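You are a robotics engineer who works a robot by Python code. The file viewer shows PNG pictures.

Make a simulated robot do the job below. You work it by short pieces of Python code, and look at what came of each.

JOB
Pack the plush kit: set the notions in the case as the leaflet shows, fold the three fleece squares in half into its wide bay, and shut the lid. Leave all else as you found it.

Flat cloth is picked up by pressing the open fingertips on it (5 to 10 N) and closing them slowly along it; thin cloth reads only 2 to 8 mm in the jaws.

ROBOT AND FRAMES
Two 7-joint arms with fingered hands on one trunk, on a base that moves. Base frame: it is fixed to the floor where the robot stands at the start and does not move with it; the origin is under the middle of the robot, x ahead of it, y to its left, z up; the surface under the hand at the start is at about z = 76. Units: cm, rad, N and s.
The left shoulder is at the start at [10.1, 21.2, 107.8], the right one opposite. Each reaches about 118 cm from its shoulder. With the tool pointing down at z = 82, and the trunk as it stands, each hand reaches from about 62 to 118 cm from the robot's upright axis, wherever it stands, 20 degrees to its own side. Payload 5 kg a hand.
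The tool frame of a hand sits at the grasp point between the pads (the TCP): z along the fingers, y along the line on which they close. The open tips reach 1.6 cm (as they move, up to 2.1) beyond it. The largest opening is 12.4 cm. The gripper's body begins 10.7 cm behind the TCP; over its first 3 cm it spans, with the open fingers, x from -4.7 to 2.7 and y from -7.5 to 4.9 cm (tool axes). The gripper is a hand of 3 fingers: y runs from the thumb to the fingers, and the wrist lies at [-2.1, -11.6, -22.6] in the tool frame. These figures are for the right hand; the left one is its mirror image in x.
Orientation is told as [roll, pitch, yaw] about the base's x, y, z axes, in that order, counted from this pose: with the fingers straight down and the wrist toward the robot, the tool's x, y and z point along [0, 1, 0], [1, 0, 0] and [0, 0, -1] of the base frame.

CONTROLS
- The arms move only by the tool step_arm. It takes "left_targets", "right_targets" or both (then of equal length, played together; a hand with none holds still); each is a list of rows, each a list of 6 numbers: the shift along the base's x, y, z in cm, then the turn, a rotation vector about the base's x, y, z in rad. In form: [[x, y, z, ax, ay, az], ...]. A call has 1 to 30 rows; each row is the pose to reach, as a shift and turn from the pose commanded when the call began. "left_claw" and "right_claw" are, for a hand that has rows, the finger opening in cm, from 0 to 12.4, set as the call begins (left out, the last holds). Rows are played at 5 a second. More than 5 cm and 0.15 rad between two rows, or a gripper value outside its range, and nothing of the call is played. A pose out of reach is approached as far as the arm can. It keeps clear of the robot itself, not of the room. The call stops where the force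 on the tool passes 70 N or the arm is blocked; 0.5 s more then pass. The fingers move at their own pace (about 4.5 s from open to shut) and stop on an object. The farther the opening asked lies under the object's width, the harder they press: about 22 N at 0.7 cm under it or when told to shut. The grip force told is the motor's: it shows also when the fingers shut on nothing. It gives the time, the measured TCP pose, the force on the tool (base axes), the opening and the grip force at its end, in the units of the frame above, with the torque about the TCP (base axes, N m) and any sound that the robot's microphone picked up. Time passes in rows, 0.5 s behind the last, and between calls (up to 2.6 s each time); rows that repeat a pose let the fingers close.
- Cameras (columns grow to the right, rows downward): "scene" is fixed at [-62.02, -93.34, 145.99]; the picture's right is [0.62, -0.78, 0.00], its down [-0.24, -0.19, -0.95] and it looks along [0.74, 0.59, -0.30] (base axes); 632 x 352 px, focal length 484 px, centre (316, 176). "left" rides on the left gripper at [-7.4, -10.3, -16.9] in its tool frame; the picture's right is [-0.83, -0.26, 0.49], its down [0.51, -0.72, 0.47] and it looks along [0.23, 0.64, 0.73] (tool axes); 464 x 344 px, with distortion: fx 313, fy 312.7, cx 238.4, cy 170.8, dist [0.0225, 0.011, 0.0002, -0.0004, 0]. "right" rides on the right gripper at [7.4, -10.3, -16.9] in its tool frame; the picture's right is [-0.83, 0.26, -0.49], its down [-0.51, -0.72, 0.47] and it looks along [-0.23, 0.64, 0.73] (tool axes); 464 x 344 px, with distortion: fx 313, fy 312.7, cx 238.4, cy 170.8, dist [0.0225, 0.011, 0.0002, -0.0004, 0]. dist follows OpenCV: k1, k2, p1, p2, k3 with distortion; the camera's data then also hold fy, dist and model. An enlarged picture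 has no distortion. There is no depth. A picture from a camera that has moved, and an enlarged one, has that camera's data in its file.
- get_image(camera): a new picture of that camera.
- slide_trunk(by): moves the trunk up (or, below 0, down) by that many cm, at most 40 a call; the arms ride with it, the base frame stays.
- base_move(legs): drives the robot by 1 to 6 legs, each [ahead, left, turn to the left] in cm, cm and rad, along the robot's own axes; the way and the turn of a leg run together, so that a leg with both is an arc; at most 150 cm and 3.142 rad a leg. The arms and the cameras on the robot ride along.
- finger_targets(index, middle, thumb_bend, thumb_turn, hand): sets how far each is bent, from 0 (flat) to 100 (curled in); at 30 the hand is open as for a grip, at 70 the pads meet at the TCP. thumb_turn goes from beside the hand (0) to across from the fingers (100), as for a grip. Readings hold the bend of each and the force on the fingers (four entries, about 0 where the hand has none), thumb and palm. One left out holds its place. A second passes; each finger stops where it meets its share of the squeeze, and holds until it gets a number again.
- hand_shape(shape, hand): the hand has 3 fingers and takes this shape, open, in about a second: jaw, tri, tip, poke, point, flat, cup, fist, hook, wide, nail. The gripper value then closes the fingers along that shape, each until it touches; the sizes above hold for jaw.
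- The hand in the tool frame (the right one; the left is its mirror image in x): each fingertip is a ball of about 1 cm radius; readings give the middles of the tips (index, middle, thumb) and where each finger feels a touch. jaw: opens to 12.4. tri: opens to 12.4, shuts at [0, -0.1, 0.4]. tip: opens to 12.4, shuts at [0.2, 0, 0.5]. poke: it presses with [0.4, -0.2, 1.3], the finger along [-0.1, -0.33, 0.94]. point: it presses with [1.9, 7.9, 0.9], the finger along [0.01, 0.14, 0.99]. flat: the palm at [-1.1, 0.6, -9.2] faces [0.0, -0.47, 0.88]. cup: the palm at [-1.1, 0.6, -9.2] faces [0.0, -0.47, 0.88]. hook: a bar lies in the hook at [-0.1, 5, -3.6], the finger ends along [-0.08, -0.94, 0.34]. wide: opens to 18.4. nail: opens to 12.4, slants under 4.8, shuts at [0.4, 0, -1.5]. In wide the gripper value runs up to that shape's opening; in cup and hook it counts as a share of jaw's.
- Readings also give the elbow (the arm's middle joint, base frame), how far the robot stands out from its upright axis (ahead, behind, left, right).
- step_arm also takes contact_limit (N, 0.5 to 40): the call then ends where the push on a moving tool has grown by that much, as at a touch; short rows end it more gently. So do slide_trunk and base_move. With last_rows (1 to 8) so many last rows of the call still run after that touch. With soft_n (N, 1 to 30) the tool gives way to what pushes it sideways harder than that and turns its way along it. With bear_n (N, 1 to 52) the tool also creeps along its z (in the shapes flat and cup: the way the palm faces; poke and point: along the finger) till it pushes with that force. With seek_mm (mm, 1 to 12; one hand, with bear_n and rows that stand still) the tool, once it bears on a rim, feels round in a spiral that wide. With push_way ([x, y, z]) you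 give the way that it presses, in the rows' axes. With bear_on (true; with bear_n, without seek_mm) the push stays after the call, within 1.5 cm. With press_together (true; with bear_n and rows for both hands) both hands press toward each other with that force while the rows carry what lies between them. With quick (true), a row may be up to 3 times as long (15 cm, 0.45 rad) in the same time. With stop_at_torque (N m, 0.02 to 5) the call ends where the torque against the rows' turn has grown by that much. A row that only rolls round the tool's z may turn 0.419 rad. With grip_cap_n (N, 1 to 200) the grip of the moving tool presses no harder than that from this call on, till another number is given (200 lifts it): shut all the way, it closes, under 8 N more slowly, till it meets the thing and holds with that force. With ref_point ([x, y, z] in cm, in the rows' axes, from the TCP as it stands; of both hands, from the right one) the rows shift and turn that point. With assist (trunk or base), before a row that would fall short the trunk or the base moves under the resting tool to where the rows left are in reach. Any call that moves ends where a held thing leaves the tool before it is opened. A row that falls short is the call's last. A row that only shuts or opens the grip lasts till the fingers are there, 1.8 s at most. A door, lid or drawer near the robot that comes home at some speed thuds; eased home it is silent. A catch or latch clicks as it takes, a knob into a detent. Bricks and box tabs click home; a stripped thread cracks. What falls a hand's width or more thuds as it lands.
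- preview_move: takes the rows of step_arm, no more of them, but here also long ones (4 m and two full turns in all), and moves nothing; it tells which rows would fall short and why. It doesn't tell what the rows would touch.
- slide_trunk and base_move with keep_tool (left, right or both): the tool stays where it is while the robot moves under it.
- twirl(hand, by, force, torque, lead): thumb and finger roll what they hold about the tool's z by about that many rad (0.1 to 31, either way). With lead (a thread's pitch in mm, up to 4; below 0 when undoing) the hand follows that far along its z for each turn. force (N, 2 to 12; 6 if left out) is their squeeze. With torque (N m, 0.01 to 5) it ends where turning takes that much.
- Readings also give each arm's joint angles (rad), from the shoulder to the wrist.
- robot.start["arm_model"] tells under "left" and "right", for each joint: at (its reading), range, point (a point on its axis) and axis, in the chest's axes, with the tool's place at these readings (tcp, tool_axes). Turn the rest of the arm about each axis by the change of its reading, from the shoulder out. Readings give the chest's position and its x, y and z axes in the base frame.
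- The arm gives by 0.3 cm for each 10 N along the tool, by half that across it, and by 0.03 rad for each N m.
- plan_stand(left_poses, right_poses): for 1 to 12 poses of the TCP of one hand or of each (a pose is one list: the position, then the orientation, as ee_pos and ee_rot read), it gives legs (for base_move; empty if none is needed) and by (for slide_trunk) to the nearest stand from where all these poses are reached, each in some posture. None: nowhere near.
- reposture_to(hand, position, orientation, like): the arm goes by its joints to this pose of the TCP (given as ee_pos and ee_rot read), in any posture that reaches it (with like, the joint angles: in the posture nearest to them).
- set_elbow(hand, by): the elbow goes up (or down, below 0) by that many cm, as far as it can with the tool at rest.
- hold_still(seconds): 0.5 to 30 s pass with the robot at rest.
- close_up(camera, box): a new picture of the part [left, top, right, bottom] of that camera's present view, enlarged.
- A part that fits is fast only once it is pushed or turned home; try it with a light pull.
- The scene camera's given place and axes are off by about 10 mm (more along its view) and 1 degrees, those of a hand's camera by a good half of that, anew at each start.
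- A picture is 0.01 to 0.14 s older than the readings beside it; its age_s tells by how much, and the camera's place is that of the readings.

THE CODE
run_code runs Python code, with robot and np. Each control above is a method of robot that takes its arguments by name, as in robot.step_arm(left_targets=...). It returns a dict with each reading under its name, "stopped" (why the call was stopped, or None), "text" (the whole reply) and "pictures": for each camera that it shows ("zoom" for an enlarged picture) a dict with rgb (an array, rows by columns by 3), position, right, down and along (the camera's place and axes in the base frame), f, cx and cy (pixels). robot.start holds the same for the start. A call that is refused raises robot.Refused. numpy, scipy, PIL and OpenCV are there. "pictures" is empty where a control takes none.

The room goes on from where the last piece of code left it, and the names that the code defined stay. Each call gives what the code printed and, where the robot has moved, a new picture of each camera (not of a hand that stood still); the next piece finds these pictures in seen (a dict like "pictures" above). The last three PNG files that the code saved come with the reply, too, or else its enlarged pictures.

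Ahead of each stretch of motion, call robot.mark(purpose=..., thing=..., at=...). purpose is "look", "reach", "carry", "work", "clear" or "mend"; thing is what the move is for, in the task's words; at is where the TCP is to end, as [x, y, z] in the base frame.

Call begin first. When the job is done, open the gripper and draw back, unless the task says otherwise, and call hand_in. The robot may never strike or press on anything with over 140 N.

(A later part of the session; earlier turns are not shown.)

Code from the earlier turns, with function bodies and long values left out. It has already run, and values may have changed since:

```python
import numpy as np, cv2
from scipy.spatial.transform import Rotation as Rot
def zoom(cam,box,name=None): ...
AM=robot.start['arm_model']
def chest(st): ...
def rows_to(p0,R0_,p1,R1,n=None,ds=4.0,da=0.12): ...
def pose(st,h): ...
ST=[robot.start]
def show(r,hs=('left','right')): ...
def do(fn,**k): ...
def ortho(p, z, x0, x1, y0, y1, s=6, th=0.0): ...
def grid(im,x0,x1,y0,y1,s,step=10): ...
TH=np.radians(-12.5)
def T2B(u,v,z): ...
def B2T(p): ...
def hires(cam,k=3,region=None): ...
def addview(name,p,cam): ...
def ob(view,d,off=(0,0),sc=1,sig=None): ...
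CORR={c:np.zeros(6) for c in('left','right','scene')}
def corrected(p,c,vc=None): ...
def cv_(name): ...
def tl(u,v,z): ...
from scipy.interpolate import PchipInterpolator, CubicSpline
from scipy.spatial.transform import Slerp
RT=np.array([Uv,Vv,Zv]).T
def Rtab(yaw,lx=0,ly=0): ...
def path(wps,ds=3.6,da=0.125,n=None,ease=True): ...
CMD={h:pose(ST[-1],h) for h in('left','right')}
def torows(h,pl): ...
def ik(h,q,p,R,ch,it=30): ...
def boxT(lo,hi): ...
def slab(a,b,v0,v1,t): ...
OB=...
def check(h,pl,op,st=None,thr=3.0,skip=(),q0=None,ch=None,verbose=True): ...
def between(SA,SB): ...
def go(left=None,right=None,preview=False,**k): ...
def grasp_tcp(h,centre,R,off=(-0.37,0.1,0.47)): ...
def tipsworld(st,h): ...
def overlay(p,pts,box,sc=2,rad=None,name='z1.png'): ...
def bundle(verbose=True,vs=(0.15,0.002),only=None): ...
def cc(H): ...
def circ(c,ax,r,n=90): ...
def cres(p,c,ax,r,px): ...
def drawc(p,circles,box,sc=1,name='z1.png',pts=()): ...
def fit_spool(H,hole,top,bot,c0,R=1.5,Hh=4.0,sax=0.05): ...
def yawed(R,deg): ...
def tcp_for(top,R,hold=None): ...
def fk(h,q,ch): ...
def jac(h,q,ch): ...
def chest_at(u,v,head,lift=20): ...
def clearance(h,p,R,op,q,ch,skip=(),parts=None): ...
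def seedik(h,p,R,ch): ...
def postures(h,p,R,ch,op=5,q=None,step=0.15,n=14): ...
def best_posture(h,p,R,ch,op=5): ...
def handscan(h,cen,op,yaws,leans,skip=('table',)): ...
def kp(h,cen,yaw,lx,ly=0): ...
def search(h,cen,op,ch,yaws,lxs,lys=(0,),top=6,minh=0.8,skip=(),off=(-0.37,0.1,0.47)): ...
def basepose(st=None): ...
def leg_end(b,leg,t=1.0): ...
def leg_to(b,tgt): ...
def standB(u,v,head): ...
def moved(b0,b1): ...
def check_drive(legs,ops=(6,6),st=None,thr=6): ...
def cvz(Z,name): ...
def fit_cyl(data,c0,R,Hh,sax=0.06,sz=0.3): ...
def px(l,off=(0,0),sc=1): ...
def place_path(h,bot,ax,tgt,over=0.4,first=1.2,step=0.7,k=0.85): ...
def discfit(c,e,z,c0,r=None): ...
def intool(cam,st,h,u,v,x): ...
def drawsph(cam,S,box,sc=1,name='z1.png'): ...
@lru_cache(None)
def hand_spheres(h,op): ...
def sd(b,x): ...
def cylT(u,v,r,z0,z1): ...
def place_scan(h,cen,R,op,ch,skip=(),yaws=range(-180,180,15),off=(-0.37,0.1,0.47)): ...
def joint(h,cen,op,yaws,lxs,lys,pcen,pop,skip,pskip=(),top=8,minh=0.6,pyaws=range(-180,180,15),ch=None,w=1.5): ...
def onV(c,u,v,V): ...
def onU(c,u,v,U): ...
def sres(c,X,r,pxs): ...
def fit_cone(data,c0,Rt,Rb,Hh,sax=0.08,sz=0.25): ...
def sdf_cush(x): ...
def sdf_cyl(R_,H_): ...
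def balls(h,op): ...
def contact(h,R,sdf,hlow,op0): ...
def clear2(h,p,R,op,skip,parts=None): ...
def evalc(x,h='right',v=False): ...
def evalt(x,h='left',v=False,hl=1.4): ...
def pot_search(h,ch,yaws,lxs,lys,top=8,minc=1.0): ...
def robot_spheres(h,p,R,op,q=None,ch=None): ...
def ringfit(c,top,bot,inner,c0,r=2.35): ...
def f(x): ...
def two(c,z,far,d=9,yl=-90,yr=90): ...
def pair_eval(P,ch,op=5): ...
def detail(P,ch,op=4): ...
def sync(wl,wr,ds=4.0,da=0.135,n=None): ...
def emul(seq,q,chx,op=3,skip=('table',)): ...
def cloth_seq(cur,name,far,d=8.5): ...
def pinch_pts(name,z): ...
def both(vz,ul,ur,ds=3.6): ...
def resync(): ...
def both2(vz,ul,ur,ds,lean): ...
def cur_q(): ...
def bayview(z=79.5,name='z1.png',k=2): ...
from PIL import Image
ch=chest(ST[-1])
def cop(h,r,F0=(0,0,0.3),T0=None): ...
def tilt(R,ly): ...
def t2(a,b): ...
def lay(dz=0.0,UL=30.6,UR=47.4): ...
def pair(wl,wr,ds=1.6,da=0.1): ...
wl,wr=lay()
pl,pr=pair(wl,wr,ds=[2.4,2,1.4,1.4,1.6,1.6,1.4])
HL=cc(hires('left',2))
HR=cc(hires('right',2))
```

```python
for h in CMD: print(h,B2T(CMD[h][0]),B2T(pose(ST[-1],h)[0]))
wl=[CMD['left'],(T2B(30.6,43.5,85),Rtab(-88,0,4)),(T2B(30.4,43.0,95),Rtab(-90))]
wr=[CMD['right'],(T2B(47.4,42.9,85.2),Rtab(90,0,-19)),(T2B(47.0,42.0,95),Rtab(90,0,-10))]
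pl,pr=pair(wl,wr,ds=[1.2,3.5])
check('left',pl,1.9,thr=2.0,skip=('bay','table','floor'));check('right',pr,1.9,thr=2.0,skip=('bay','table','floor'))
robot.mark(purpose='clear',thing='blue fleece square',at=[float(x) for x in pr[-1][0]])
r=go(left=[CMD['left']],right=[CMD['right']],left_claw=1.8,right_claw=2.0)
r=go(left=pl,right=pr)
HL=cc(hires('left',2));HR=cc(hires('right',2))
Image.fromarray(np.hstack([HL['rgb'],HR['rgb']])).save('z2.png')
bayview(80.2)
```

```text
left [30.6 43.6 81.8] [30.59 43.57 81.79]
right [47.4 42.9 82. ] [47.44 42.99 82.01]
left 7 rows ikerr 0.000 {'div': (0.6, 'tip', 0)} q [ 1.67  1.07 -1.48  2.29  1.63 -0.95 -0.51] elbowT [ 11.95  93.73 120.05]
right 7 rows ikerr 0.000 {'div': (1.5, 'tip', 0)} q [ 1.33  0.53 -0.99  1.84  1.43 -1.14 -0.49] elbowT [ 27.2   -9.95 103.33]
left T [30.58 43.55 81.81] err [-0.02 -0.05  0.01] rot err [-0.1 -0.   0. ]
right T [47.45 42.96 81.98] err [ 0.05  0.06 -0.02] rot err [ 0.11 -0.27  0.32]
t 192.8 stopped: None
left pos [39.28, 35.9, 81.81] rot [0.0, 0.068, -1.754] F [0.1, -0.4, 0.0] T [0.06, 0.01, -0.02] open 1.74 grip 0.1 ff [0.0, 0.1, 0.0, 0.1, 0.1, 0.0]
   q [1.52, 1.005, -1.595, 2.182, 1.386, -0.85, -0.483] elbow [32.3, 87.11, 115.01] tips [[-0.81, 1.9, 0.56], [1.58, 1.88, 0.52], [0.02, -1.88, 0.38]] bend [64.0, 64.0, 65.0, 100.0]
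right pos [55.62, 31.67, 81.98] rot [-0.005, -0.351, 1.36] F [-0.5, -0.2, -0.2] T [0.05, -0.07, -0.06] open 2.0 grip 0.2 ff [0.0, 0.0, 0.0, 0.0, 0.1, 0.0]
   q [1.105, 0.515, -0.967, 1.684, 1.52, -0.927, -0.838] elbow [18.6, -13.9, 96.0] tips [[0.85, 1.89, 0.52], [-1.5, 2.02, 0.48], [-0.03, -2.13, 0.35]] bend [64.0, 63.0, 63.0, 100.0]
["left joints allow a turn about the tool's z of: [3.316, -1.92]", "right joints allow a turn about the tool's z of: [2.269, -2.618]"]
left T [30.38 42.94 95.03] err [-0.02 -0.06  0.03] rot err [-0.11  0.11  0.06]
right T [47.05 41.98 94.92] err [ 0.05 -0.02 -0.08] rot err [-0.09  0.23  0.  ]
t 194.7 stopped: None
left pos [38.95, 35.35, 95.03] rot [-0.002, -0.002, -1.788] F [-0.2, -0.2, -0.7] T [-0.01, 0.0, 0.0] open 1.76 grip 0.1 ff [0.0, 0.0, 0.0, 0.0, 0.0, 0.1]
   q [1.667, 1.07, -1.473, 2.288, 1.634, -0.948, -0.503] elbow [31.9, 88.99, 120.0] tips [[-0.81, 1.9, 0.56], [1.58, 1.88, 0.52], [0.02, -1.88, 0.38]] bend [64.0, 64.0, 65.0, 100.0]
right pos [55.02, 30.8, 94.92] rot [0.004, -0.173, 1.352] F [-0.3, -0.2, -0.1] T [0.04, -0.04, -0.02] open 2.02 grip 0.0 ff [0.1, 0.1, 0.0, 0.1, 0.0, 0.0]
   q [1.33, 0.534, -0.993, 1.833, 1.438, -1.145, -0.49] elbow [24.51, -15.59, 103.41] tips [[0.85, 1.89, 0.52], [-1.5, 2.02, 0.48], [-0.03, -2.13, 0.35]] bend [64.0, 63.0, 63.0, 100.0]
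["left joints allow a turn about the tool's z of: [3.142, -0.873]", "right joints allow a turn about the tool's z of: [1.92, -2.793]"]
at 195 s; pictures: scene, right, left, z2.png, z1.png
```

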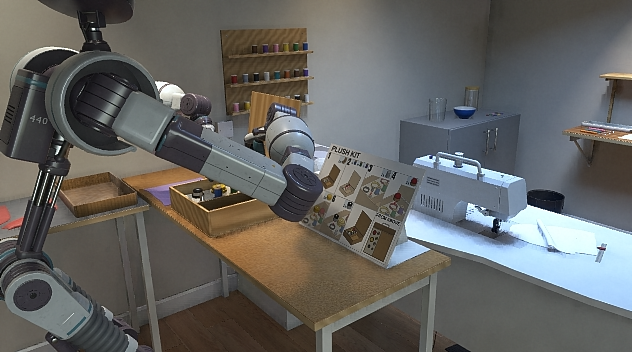

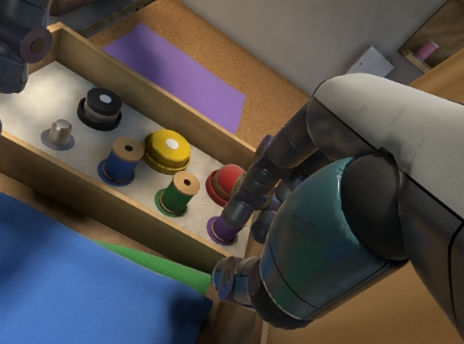

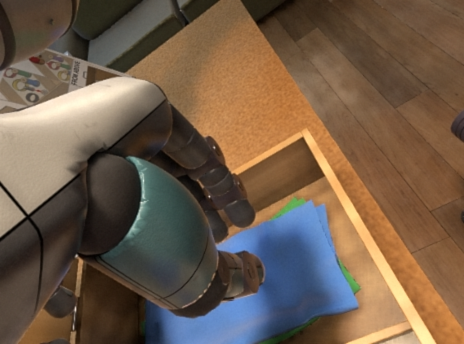

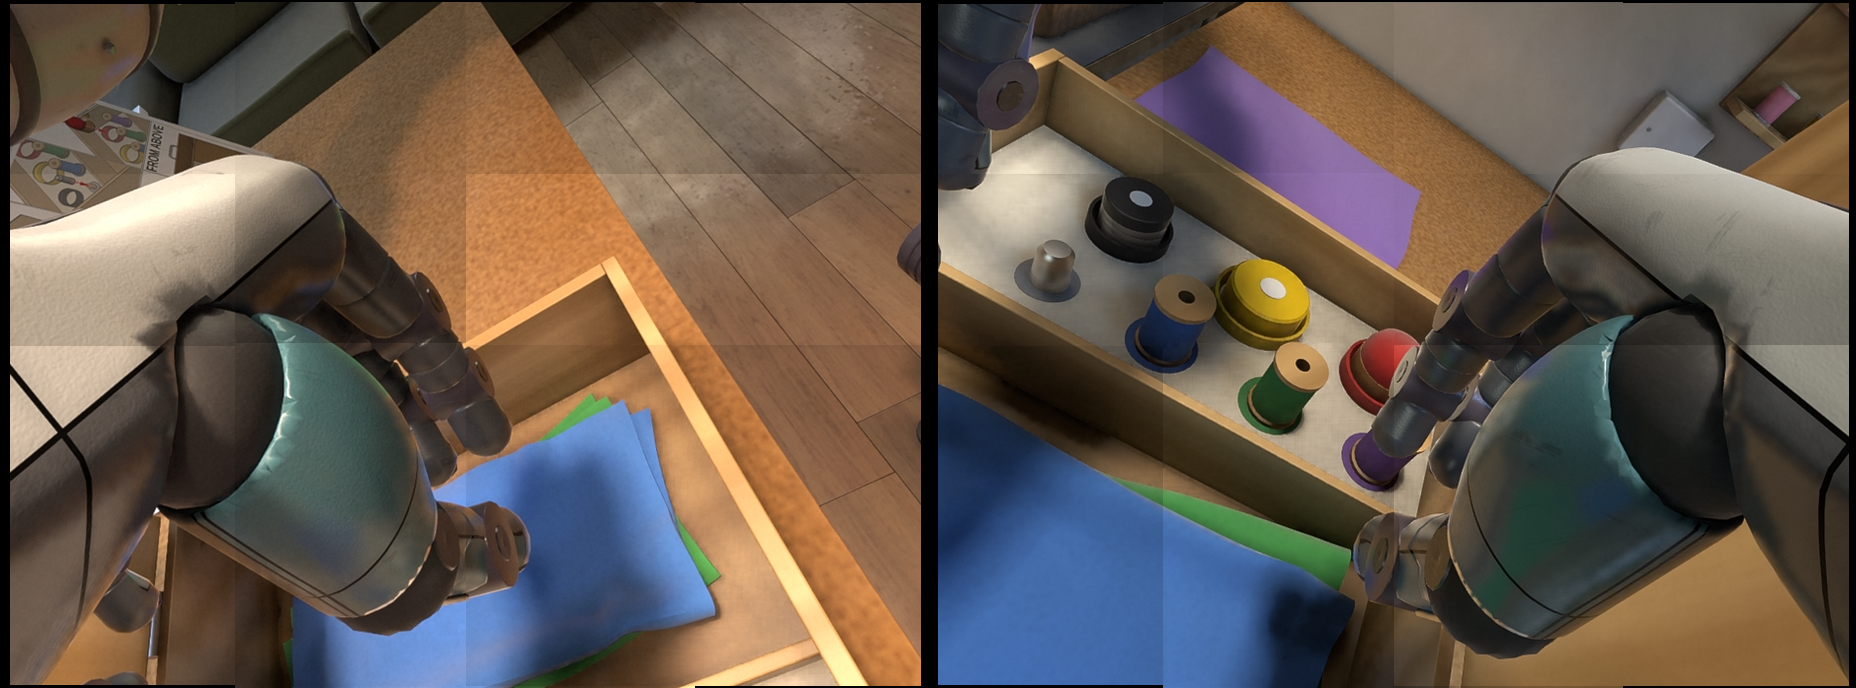

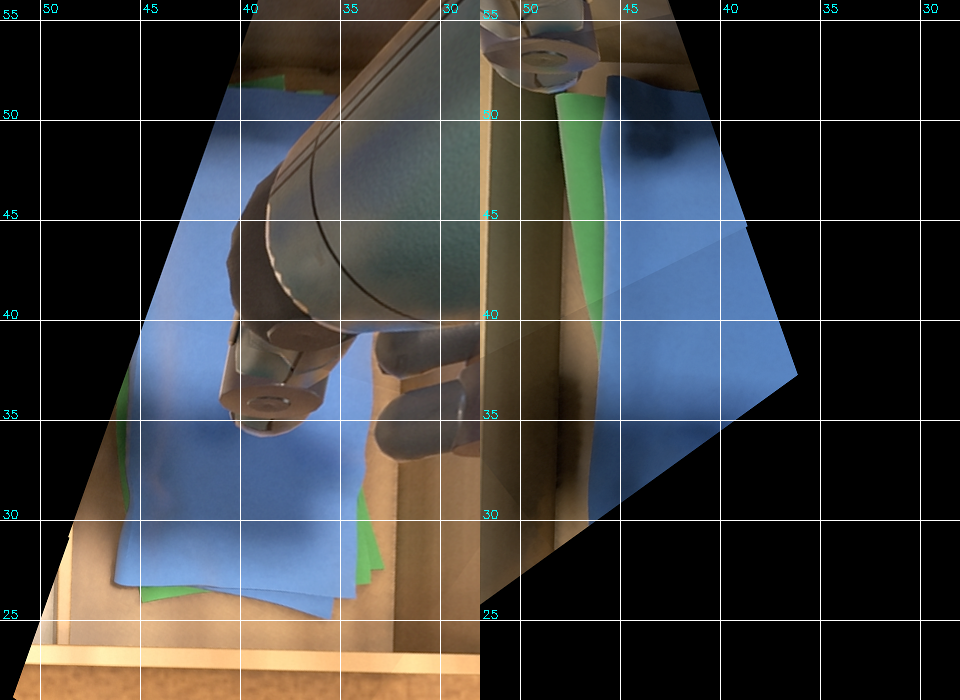

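```python
Hs=cc(hires('scene',4,region=(120,170,215,225)))
Bx=(16,58,62,100)
a=grid(ortho(Hs,78.3,*Bx,s=20,th=TH),*Bx,20,5);b=grid(ortho(cc(hires('right',3)),78.3,*Bx,s=20,th=TH),*Bx,20,5)
Image.fromarray(np.hstack([a,b])).save('z1.png')
ch=chest(ST[-1])
RL=Rtab(-93,0,0.1);RR=Rtab(87,0,-0.1)
pn,pf=pinch_pts('purple',80.6)
un,vn,_=B2T(pn);uf,vf,_=B2T(pf)
wl=[CMD['left'],(T2B(29.5,58,95.5),Rtab(-91)),(T2B(un+0.2,vn-5.5,92.5),RL),(T2B(un,vn-0.3,85),RL),(pn,RL)]
wr=[CMD['right'],(T2B(46.3,57,95.5),Rtab(89,0,-6)),(T2B(uf+0.2,vf-5.5,92.5),RR),(T2B(uf,vf-0.3,85),RR),(pf,RR)]
pl,pr=pair(wl,wr,ds=[4,4,3.6,2.8],da=0.13)
print(len(pl))
check('left',pl,6,thr=5,skip=('table','floor'));check('right',pr,6,thr=5,skip=('table','floor'))
q=emul([('reach',(pl,pr))],cur_q(),ch,op=6);print(q)
go(left=pl,right=pr,preview=True)
for h in('left','right'): print(h,np.array(AM[h]['range']).T)
for n in ('wall','side','rail','strutL'): print(n,OB[n])
```

```text
14
left 14 rows ikerr 0.000 {} q [ 1.47  1.51 -1.57  1.8   2.15 -1.05 -1.71] elbowT [ -7.54 100.07 124.54]
right 14 rows ikerr 0.000 {} q [ 1.41 -0.27 -1.29  1.    1.09 -0.98 -0.35] elbowT [ 28.85  27.99 104.24]
reach:  l err0.00 j4:0.23 (5.7, 'wallL', 'tip') elb[ -8. 100. 125.] | r err0.00 j2:0.13 (5.6, 'lid', 'fore') elb[ 29.  28. 104.] | (7.3, 'body', 'cam', 9)
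{'left': array([ 1.47,  1.51, -1.57,  1.8 ,  2.15, -1.05, -1.71]), 'right': array([ 1.41, -0.27, -1.29,  1.  ,  1.09, -0.98, -0.35])}
['every row is in reach']
left [[-1.15 -0.4  -2.57  0.03 -2.86 -2.01 -3.  ]
 [ 2.97  2.57  2.57  2.51  2.86  2.01  3.  ]]
right [[-1.15 -0.4  -2.57  0.03 -2.86 -2.01 -3.  ]
 [ 2.97  2.57  2.57  2.51  2.86  2.01  3.  ]]
wall (array([ 50., 123., 125.]), array([[1., 0., 0.],
       [0., 1., 0.],
       [0., 0., 1.]]), array([150.,   7., 125.]))
side (array([-21.  ,  95.75,  72.5 ]), array([[1., 0., 0.],
       [0., 1., 0.],
       [0., 0., 1.]]), array([39.  , 20.25, 12.5 ]))
rail (array([73.  , 77.  , 74.75]), array([[1., 0., 0.],
       [0., 1., 0.],
       [0., 0., 1.]]), array([ 1.5 , 39.  ,  4.75]))
strutL (array([61.5 , 12.25, 87.  ]), array([[1., 0., 0.],
       [0., 1., 0.],
       [0., 0., 1.]]), array([5.5 , 0.75, 9.  ]))
at 195 s; pictures: scene, z1.png
```

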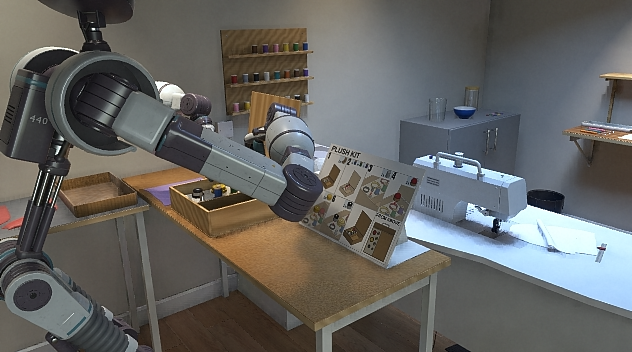

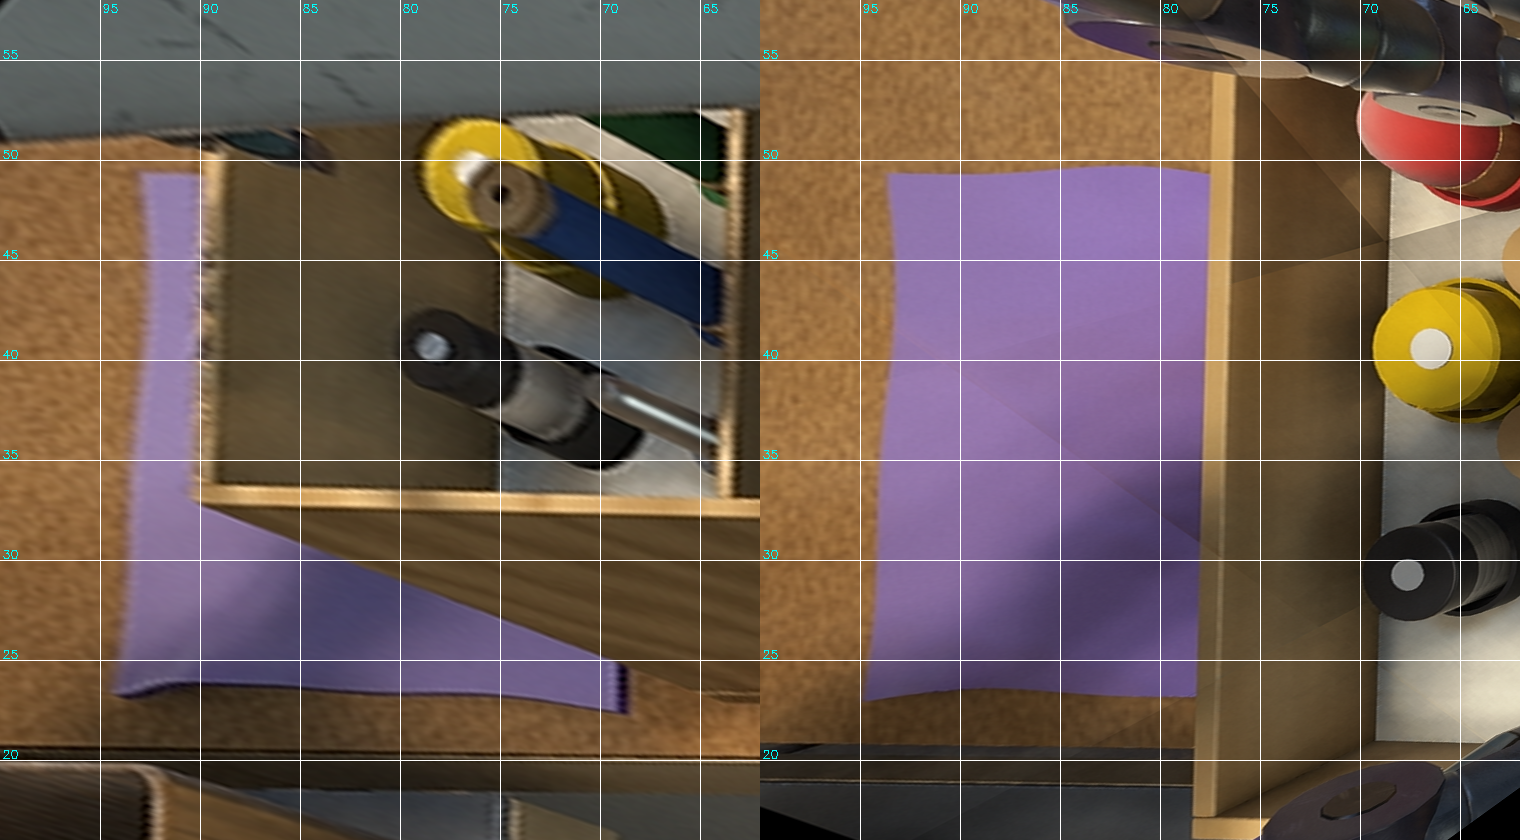

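```python
robot.mark(purpose='reach',thing='purple fleece square',at=[float(x) for x in pf])
r=go(left=pl,right=pr,left_claw=6.0,right_claw=6.0)
for h in('left','right'): print(h,'elbowT',B2T(np.array(r[h+'_elbow'])))
T0={h:tuple(r[h+'_torque']) for h in('left','right')};F0={h:tuple(r[h+'_wrist_force']) for h in('left','right')}
HL=cc(hires('left',2));HR=cc(hires('right',2))
Bx=(16,58,62,100)
Image.fromarray(np.hstack([grid(ortho(H,78.3,*Bx,s=20,th=TH),*Bx,20,5) for H in(HL,HR)])).save('z1.png')
```

```text
left T [27.86 81.33 80.61] err [ 0.03 -0.02  0.01] rot err [0.13 0.11 0.08]
right T [44.87 80.43 80.66] err [0.04 0.03 0.06] rot err [-0.1   0.    0.27]
t 198.1 stopped: None
left pos [44.8, 73.37, 80.61] rot [-0.002, 0.004, -1.84] F [0.3, -0.1, 0.1] T [0.03, 0.04, -0.02] open 5.72 grip 0.1 ff [0.0, 0.0, 0.0, 0.0, 0.0, 0.0]
   q [1.398, 1.504, -1.499, 1.796, 2.143, -1.052, -1.707] elbow [14.2, 99.31, 124.41] tips [[-0.85, 4.0, 0.6], [1.58, 3.93, 0.54], [0.01, -3.96, 0.32]] bend [51.0, 51.0, 52.0, 100.0]
right pos [61.21, 68.81, 80.66] rot [0.0, 0.0, 1.305] F [-0.4, -0.1, 0.0] T [0.01, -0.06, -0.04] open 5.66 grip 0.0 ff [0.1, 0.1, 0.1, 0.1, 0.0, 0.0]
   q [1.545, -0.251, -1.51, 0.99, 1.304, -0.853, -0.302] elbow [36.69, 20.0, 108.82] tips [[0.93, 3.81, 0.53], [-1.53, 3.98, 0.5], [0.08, -4.01, 0.47]] bend [51.0, 50.0, 52.0, 100.0]
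["left joints allow a turn about the tool's z of: [1.92, -0.873]", "right joints allow a turn about the tool's z of: [1.222, -0.524]"]
left elbowT [ -7.63 100.03 124.41]
right elbowT [ 31.49  27.47 108.82]
at 198 s; pictures: scene, right, left, z1.png
```

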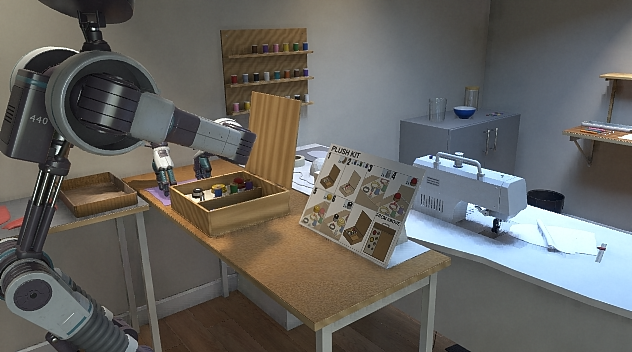

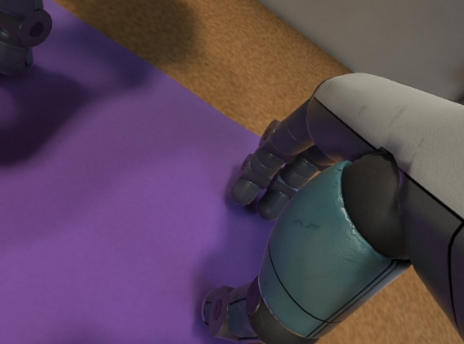

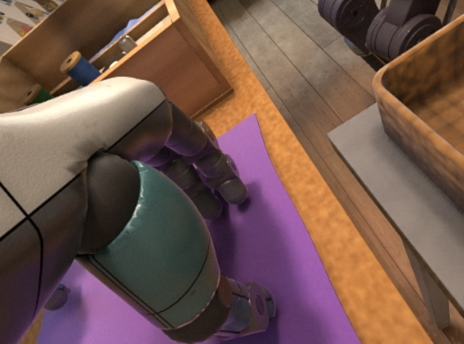

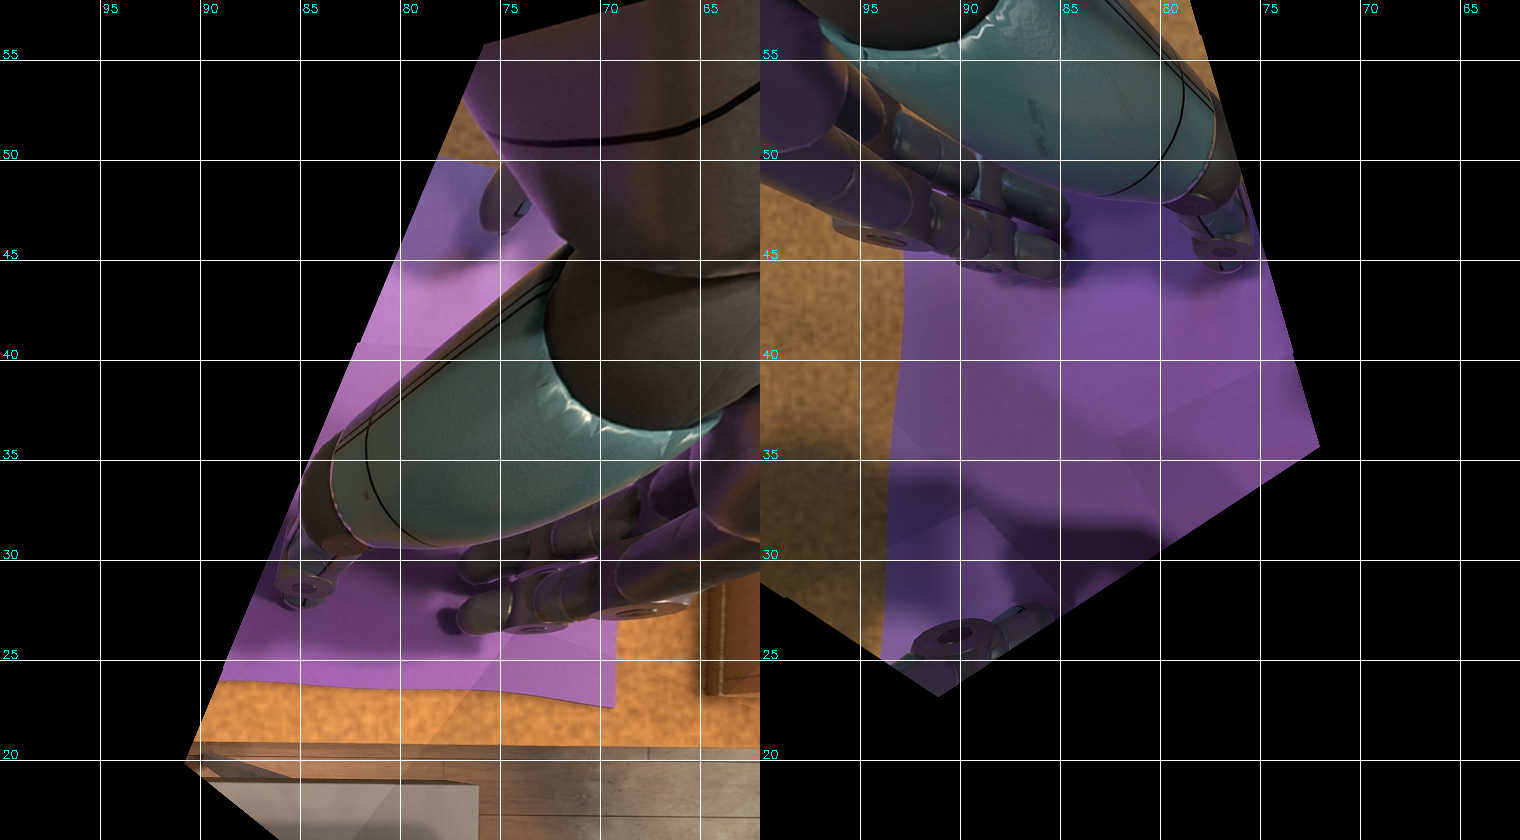

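```python
robot.mark(purpose='work',thing='purple fleece square: pinch up its centre line',at=[float(x) for x in T2B(uf,vf,79.6)])
r=go(left=[CMD['left']]*5,right=[CMD['right']]*5,bear_n=8)
for h in T0: print(h,cop(h,r,F0=F0[h],T0=T0[h]))
```

```text
left T [27.81 81.27 79.8 ] err [-0.02 -0.08 -0.8 ] rot err [ 0.19 -0.01  0.08]
right T [44.84 80.47 79.69] err [ 0.01  0.07 -0.91] rot err [ 0.   -0.23  0.33]
t 199.6 stopped: None
left pos [44.74, 73.32, 79.8] rot [0.0, 0.005, -1.84] F [1.1, 0.5, 7.7] T [-0.02, 0.0, 0.0] open 5.96 grip 0.2 ff [0.0, 0.1, 0.0, 0.0, 0.0, 0.0]
   q [1.386, 1.497, -1.501, 1.787, 2.142, -1.04, -1.716] elbow [14.49, 99.2, 124.09] tips [[-0.84, 3.85, 0.52], [1.62, 3.91, 0.41], [-0.01, -4.1, 0.41]] bend [51.0, 51.0, 51.0, 100.0]
right pos [61.19, 68.86, 79.69] rot [-0.004, -0.002, 1.306] F [1.6, -0.9, 9.8] T [-0.12, -0.1, -0.05] open 5.94 grip 0.0 ff [0.0, 0.0, 0.0, 0.0, 0.1, 0.0]
   q [1.531, -0.258, -1.511, 0.969, 1.297, -0.843, -0.316] elbow [36.4, 20.28, 108.31] tips [[0.93, 3.81, 0.53], [-1.6, 3.88, 0.5], [-0.07, -4.09, 0.41]] bend [51.0, 51.0, 51.0, 100.0]
["left joints allow a turn about the tool's z of: [1.92, -0.873]", "right joints allow a turn about the tool's z of: [1.222, -0.524]"]
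left (array([0.7, 0.5]), array([0.8, 0.6, 7.6]))
right (array([-0.7, -1.2]), array([ 2. , -0.8,  9.8]))
at 200 s; pictures: scene, right, left
```

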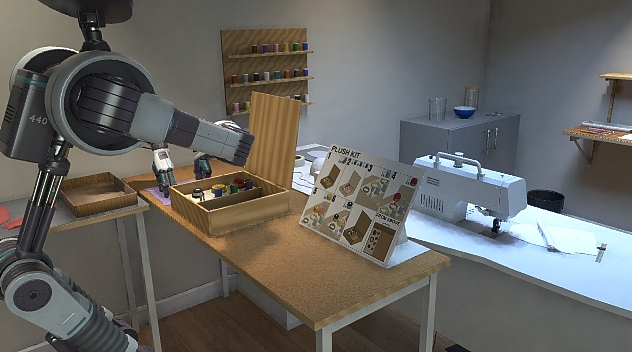

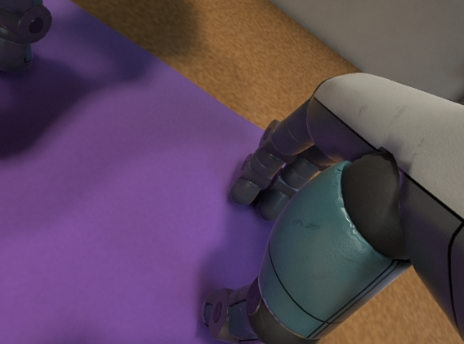

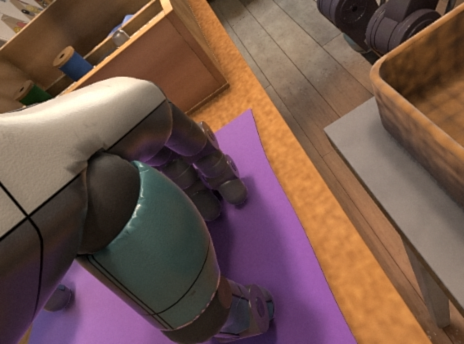

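```python
r=go(left=[CMD['left']]*14,right=[CMD['right']]*14,left_claw=0,right_claw=0,bear_n=8,grip_cap_n=20)
HL=cc(hires('left',2));HR=cc(hires('right',2))
Image.fromarray(np.hstack([HL['rgb'],HR['rgb']])).save('z2.png')
Image.fromarray(np.hstack([grid(ortho(H,78.3,*Bx,s=20,th=TH),*Bx,20,5) for H in(HL,HR)])).save('z1.png')
```

```text
left T [27.77 81.14 79.82] err [-0.04 -0.12  0.02] rot err [-0.29  0.01  0.06]
right T [44.58 80.46 79.59] err [-0.25 -0.02 -0.1 ] rot err [-0.1   0.35  0.06]
t 205.1 stopped: None
left pos [44.67, 73.21, 79.82] rot [0.0, 0.0, -1.839] F [0.5, -2.9, 8.8] T [-0.1, 0.11, -0.01] open 0.0 grip 20.2 ff [0.0, 0.0, 0.0, 0.0, 0.0, 0.1]
   q [1.384, 1.496, -1.499, 1.787, 2.147, -1.042, -1.719] elbow [14.49, 99.19, 124.0] tips [[-0.79, 0.63, 0.46], [1.56, 0.42, 0.3], [0.16, -0.41, 0.03]] bend [70.0, 72.0, 71.0, 100.0]
right pos [60.94, 68.9, 79.59] rot [0.002, 0.0, 1.307] F [-2.8, 0.4, 6.6] T [0.0, 0.01, -0.04] open 0.32 grip 20.0 ff [0.0, 0.1, 0.0, 0.0, 0.1, 0.0]
   q [1.527, -0.258, -1.508, 0.972, 1.297, -0.846, -0.316] elbow [36.4, 20.31, 108.09] tips [[0.38, 0.45, 0.52], [-1.56, 0.69, 0.22], [-0.29, -1.48, 0.22]] bend [70.0, 71.0, 66.0, 100.0]
["left joints allow a turn about the tool's z of: [1.92, -0.873]", "right joints allow a turn about the tool's z of: [1.222, -0.524]"]
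at 205 s; pictures: scene, right, left, z2.png, z1.png
```

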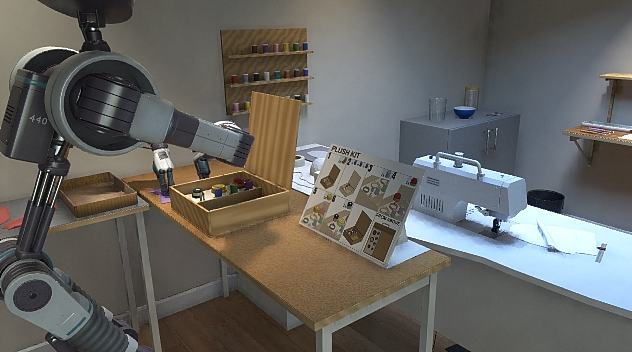

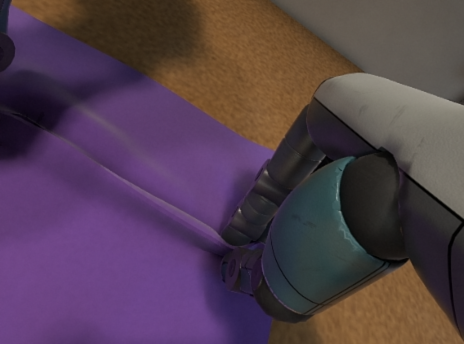

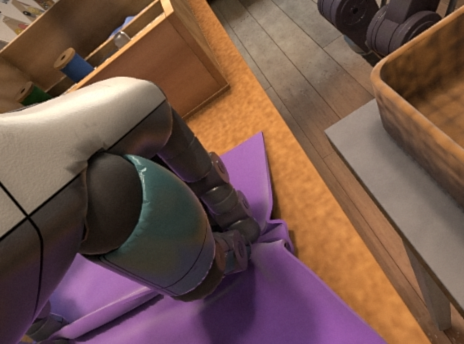

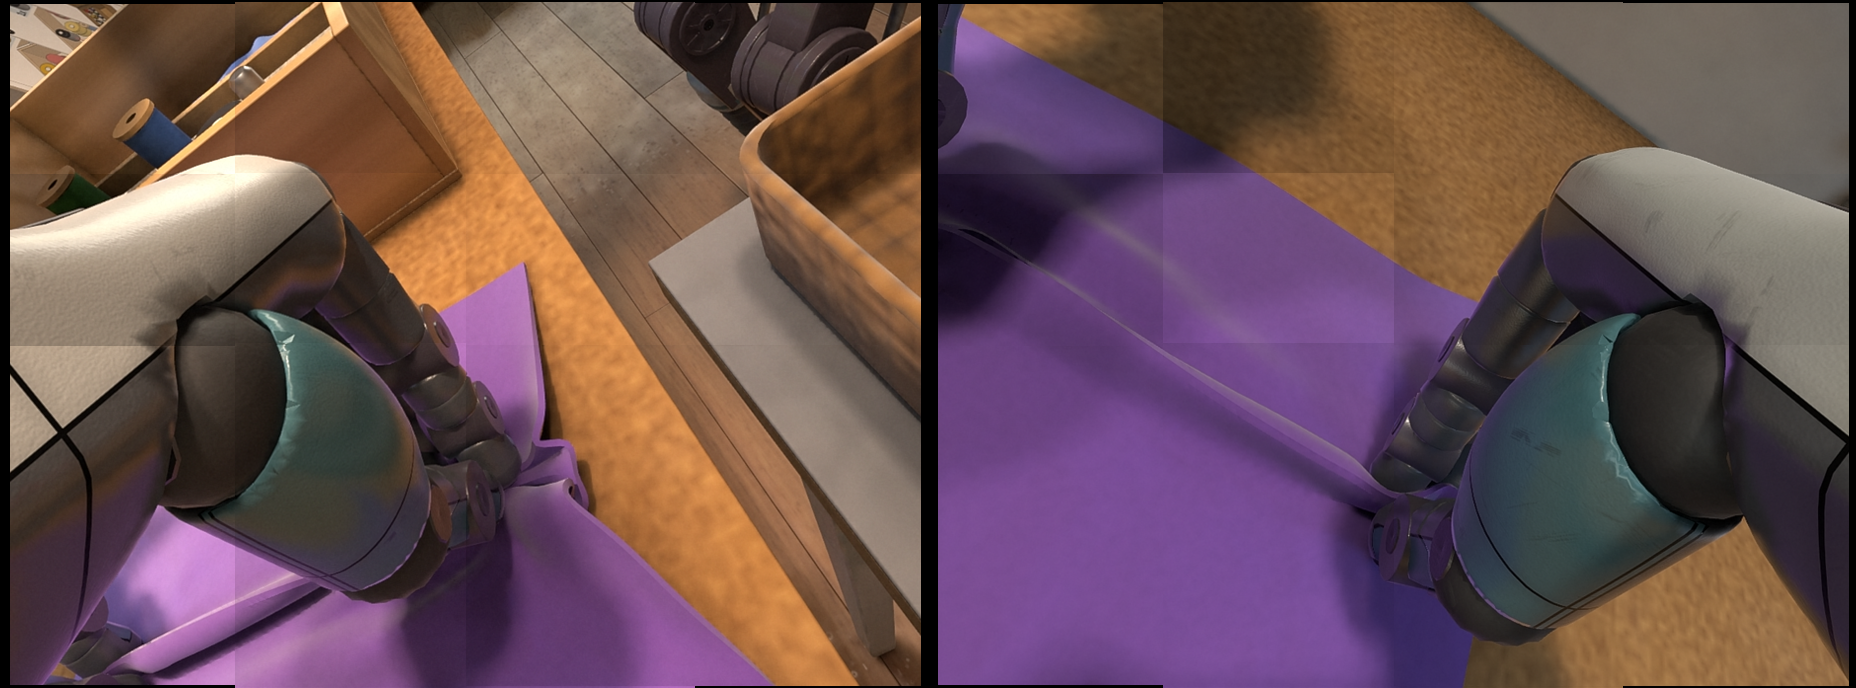

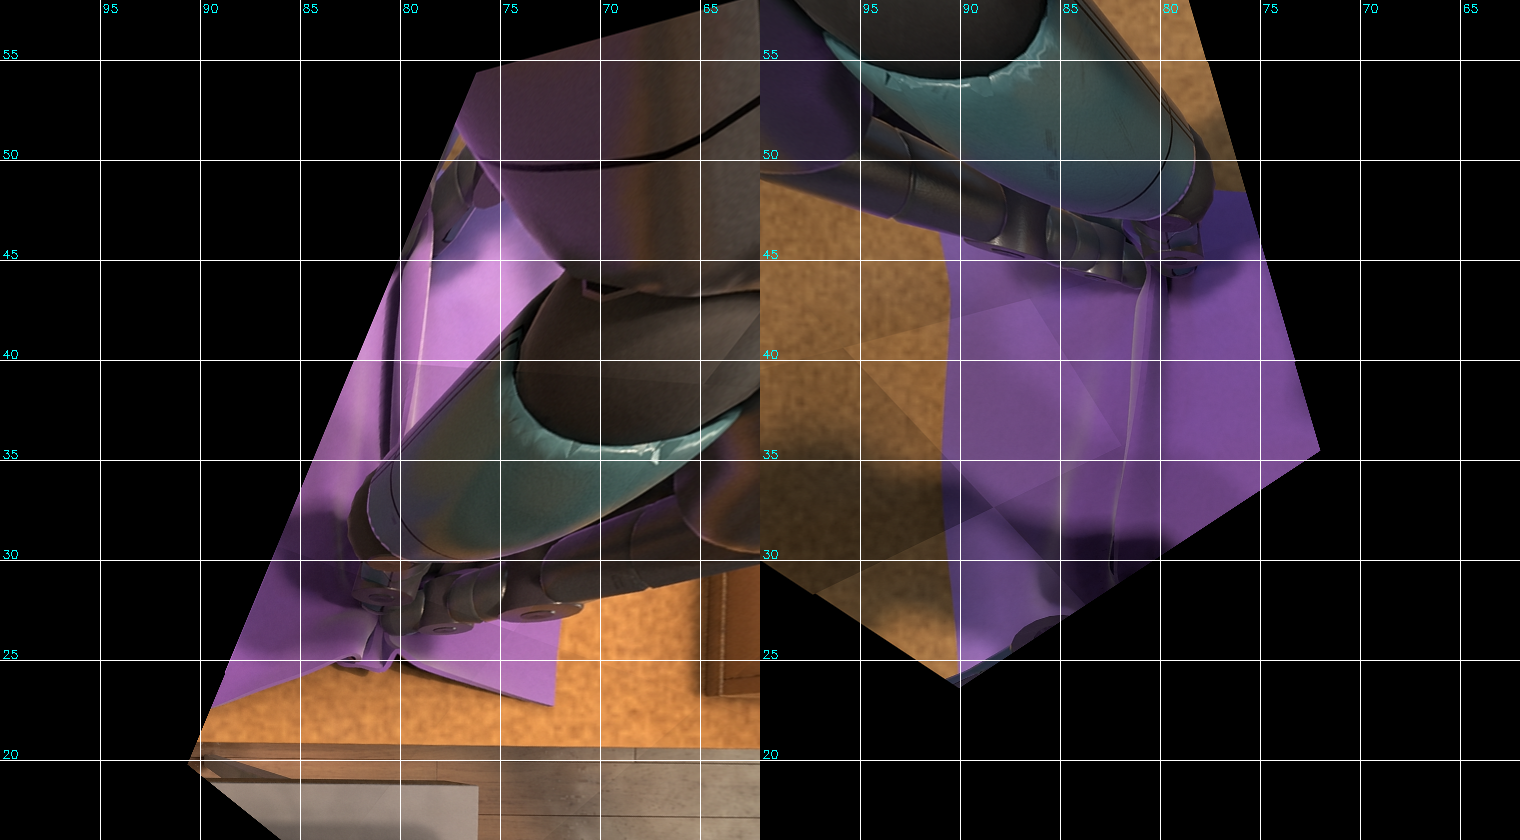

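```python
RLc=CMD['left'][1];RRc=CMD['right'][1]
wl=[CMD['left'],(T2B(27.8,81.1,86),RLc),(T2B(28.3,79.6,98),Rtab(-92))]
wr=[CMD['right'],(T2B(44.7,80.4,86),RRc),(T2B(45.2,79.2,98),Rtab(88))]
pl,pr=pair(wl,wr,ds=[2.2,3.0])
print(len(pl))
q=emul([('lift',(pl,pr))],cur_q(),ch,op=1)
robot.mark(purpose='carry',thing='purple fleece square',at=[float(x) for x in T2B(47.3,37.3,101)])
r=go(left=pl,right=pr)
resync()
HL=cc(hires('left',2));HR=cc(hires('right',2))
Image.fromarray(np.hstack([HL['rgb'],HR['rgb']])).save('z2.png')
Z=corrected(zoom('scene',[125,125,265,215]),CORR['scene'])
Image.fromarray(Z['rgb']).resize((Z['rgb'].shape[1]*2,Z['rgb'].shape[0]*2),Image.LANCZOS).save('z1.png')
```

```text
8
lift:  l err0.00 j4:0.56 (7.2, 'side', 'fing') elb[-12. 100. 128.] | r err0.00 j2:0.15 (6.8, 'lid', 'fore') elb[ 35.  25. 117.] | (7.1, 'body', 'cam', 7)
left T [27.87 81.26 86.04] err [ -0.43   1.66 -11.96] rot err [ 0.17 -0.01 -0.92]
right T [44.96 80.34 86.07] err [ -0.24   1.14 -11.93] rot err [-0.    0.   -0.67]
t 206.3 stopped: stopped in row 4 (left hand): the held thing left the tool; the commanded pose is now the measured one
left pos [44.8, 73.3, 86.04] rot [0.0, 0.003, -1.84] F [0.3, -0.2, 0.1] T [0.03, 0.03, -0.03] open 0.0 grip 8.7 ff [0.1, 0.0, 0.0, 0.0, 0.0, 0.1]
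   q [1.426, 1.557, -1.428, 1.855, 2.143, -1.127, -1.642] elbow [12.49, 99.91, 126.01] tips [[-0.98, 0.47, 0.46], [1.56, 0.42, 0.3], [0.11, -0.45, 0.23]] bend [71.0, 71.0, 71.0, 100.0]
right pos [61.28, 68.71, 86.07] rot [0.0, 0.0, 1.306] F [-0.2, -0.1, -0.1] T [0.03, -0.04, -0.02] open 0.18 grip 20.3 ff [0.0, 0.0, 0.1, 0.0, 0.0, 0.0]
   q [1.604, -0.232, -1.477, 1.065, 1.304, -0.916, -0.241] elbow [37.89, 18.81, 111.1] tips [[0.38, 0.45, 0.52], [-1.56, 0.69, 0.22], [-0.37, -1.54, 0.33]] bend [69.0, 71.0, 66.0, 100.0]
["left joints allow a turn about the tool's z of: [1.92, -1.047]", "right joints allow a turn about the tool's z of: [1.222, -0.524]", 'stopped in row 4 (left hand): the held thing left the tool; the commanded pose is now the measured one']
at 206 s; pictures: scene, right, left, z2.png, z1.png
```

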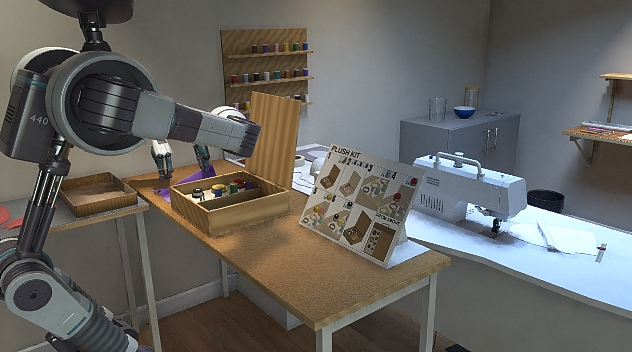

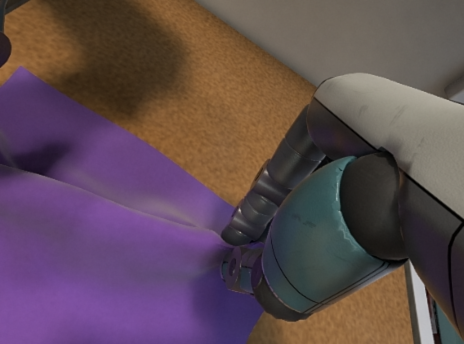

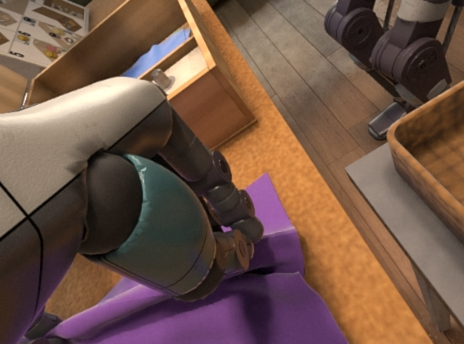

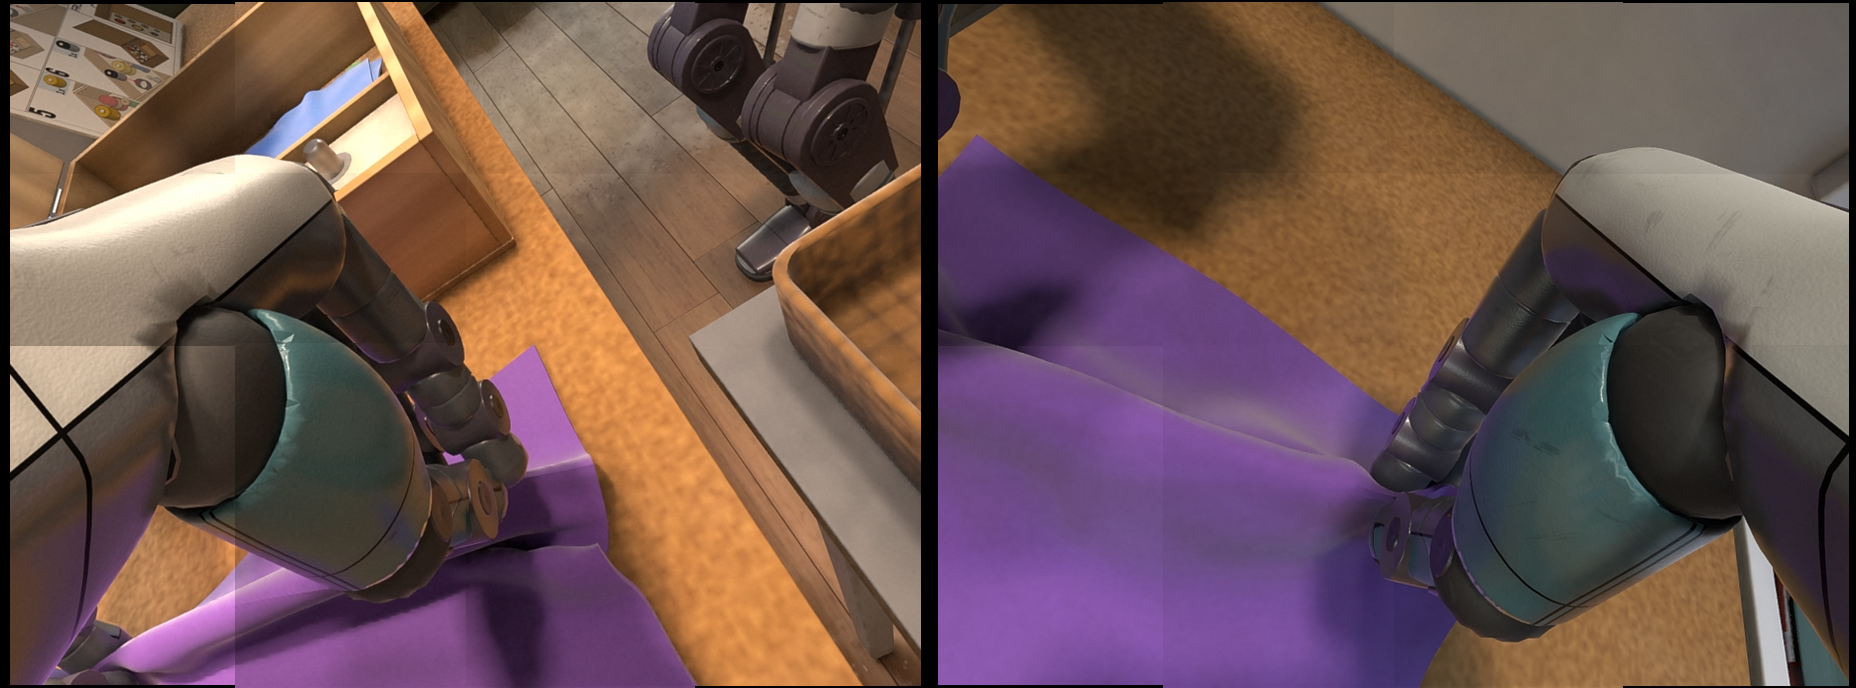

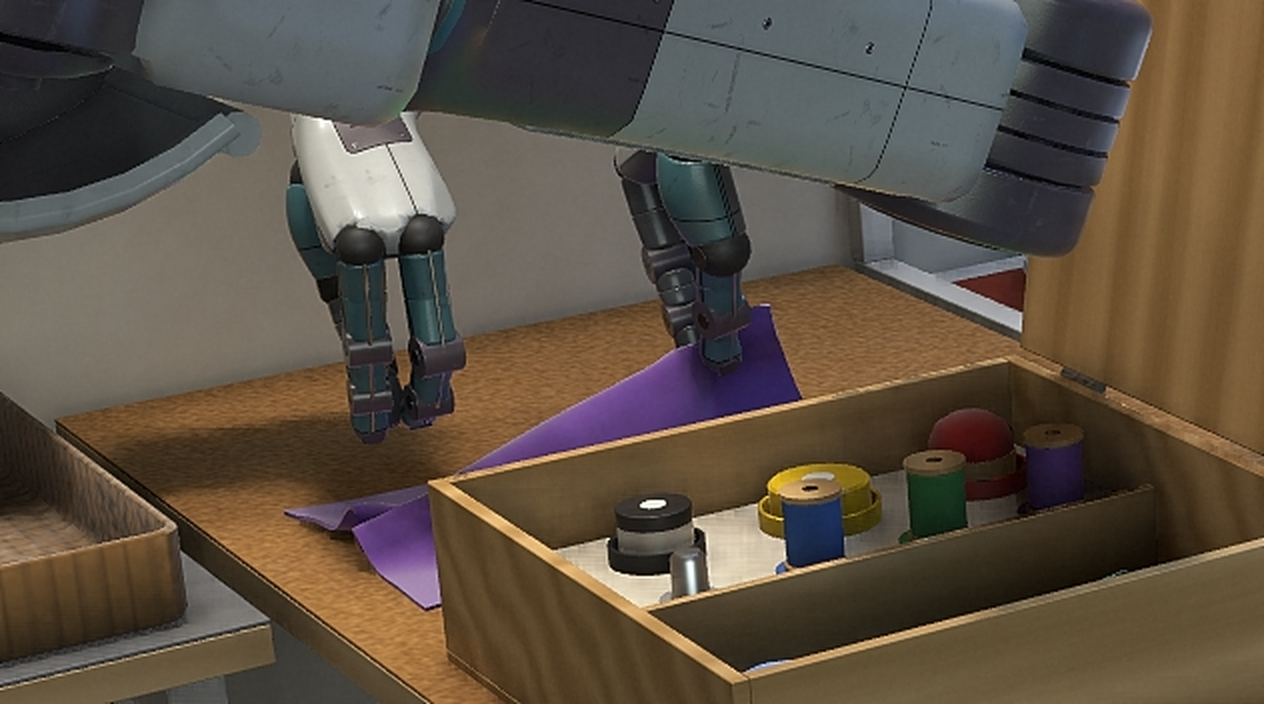

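```python
HL=cc(hires('left',3));HR=cc(hires('right',3))
Bx=(18,56,64,98)
Image.fromarray(np.hstack([grid(ortho(H,78.5,*Bx,s=22,th=TH),*Bx,22,5) for H in(HL,HR)])).save('z1.png')
Image.fromarray(HL['rgb'][450:1032,500:1200]).resize((1400,1164),Image.LANCZOS).save('z2.png')
Z=corrected(zoom('scene',[145,165,205,205]),CORR['scene'])
Image.fromarray(Z['rgb']).resize((Z['rgb'].shape[1]*2,Z['rgb'].shape[0]*2),Image.LANCZOS).save('z3.png')
```

```text
at 206 s; pictures: z1.png, z2.png, z3.png
```

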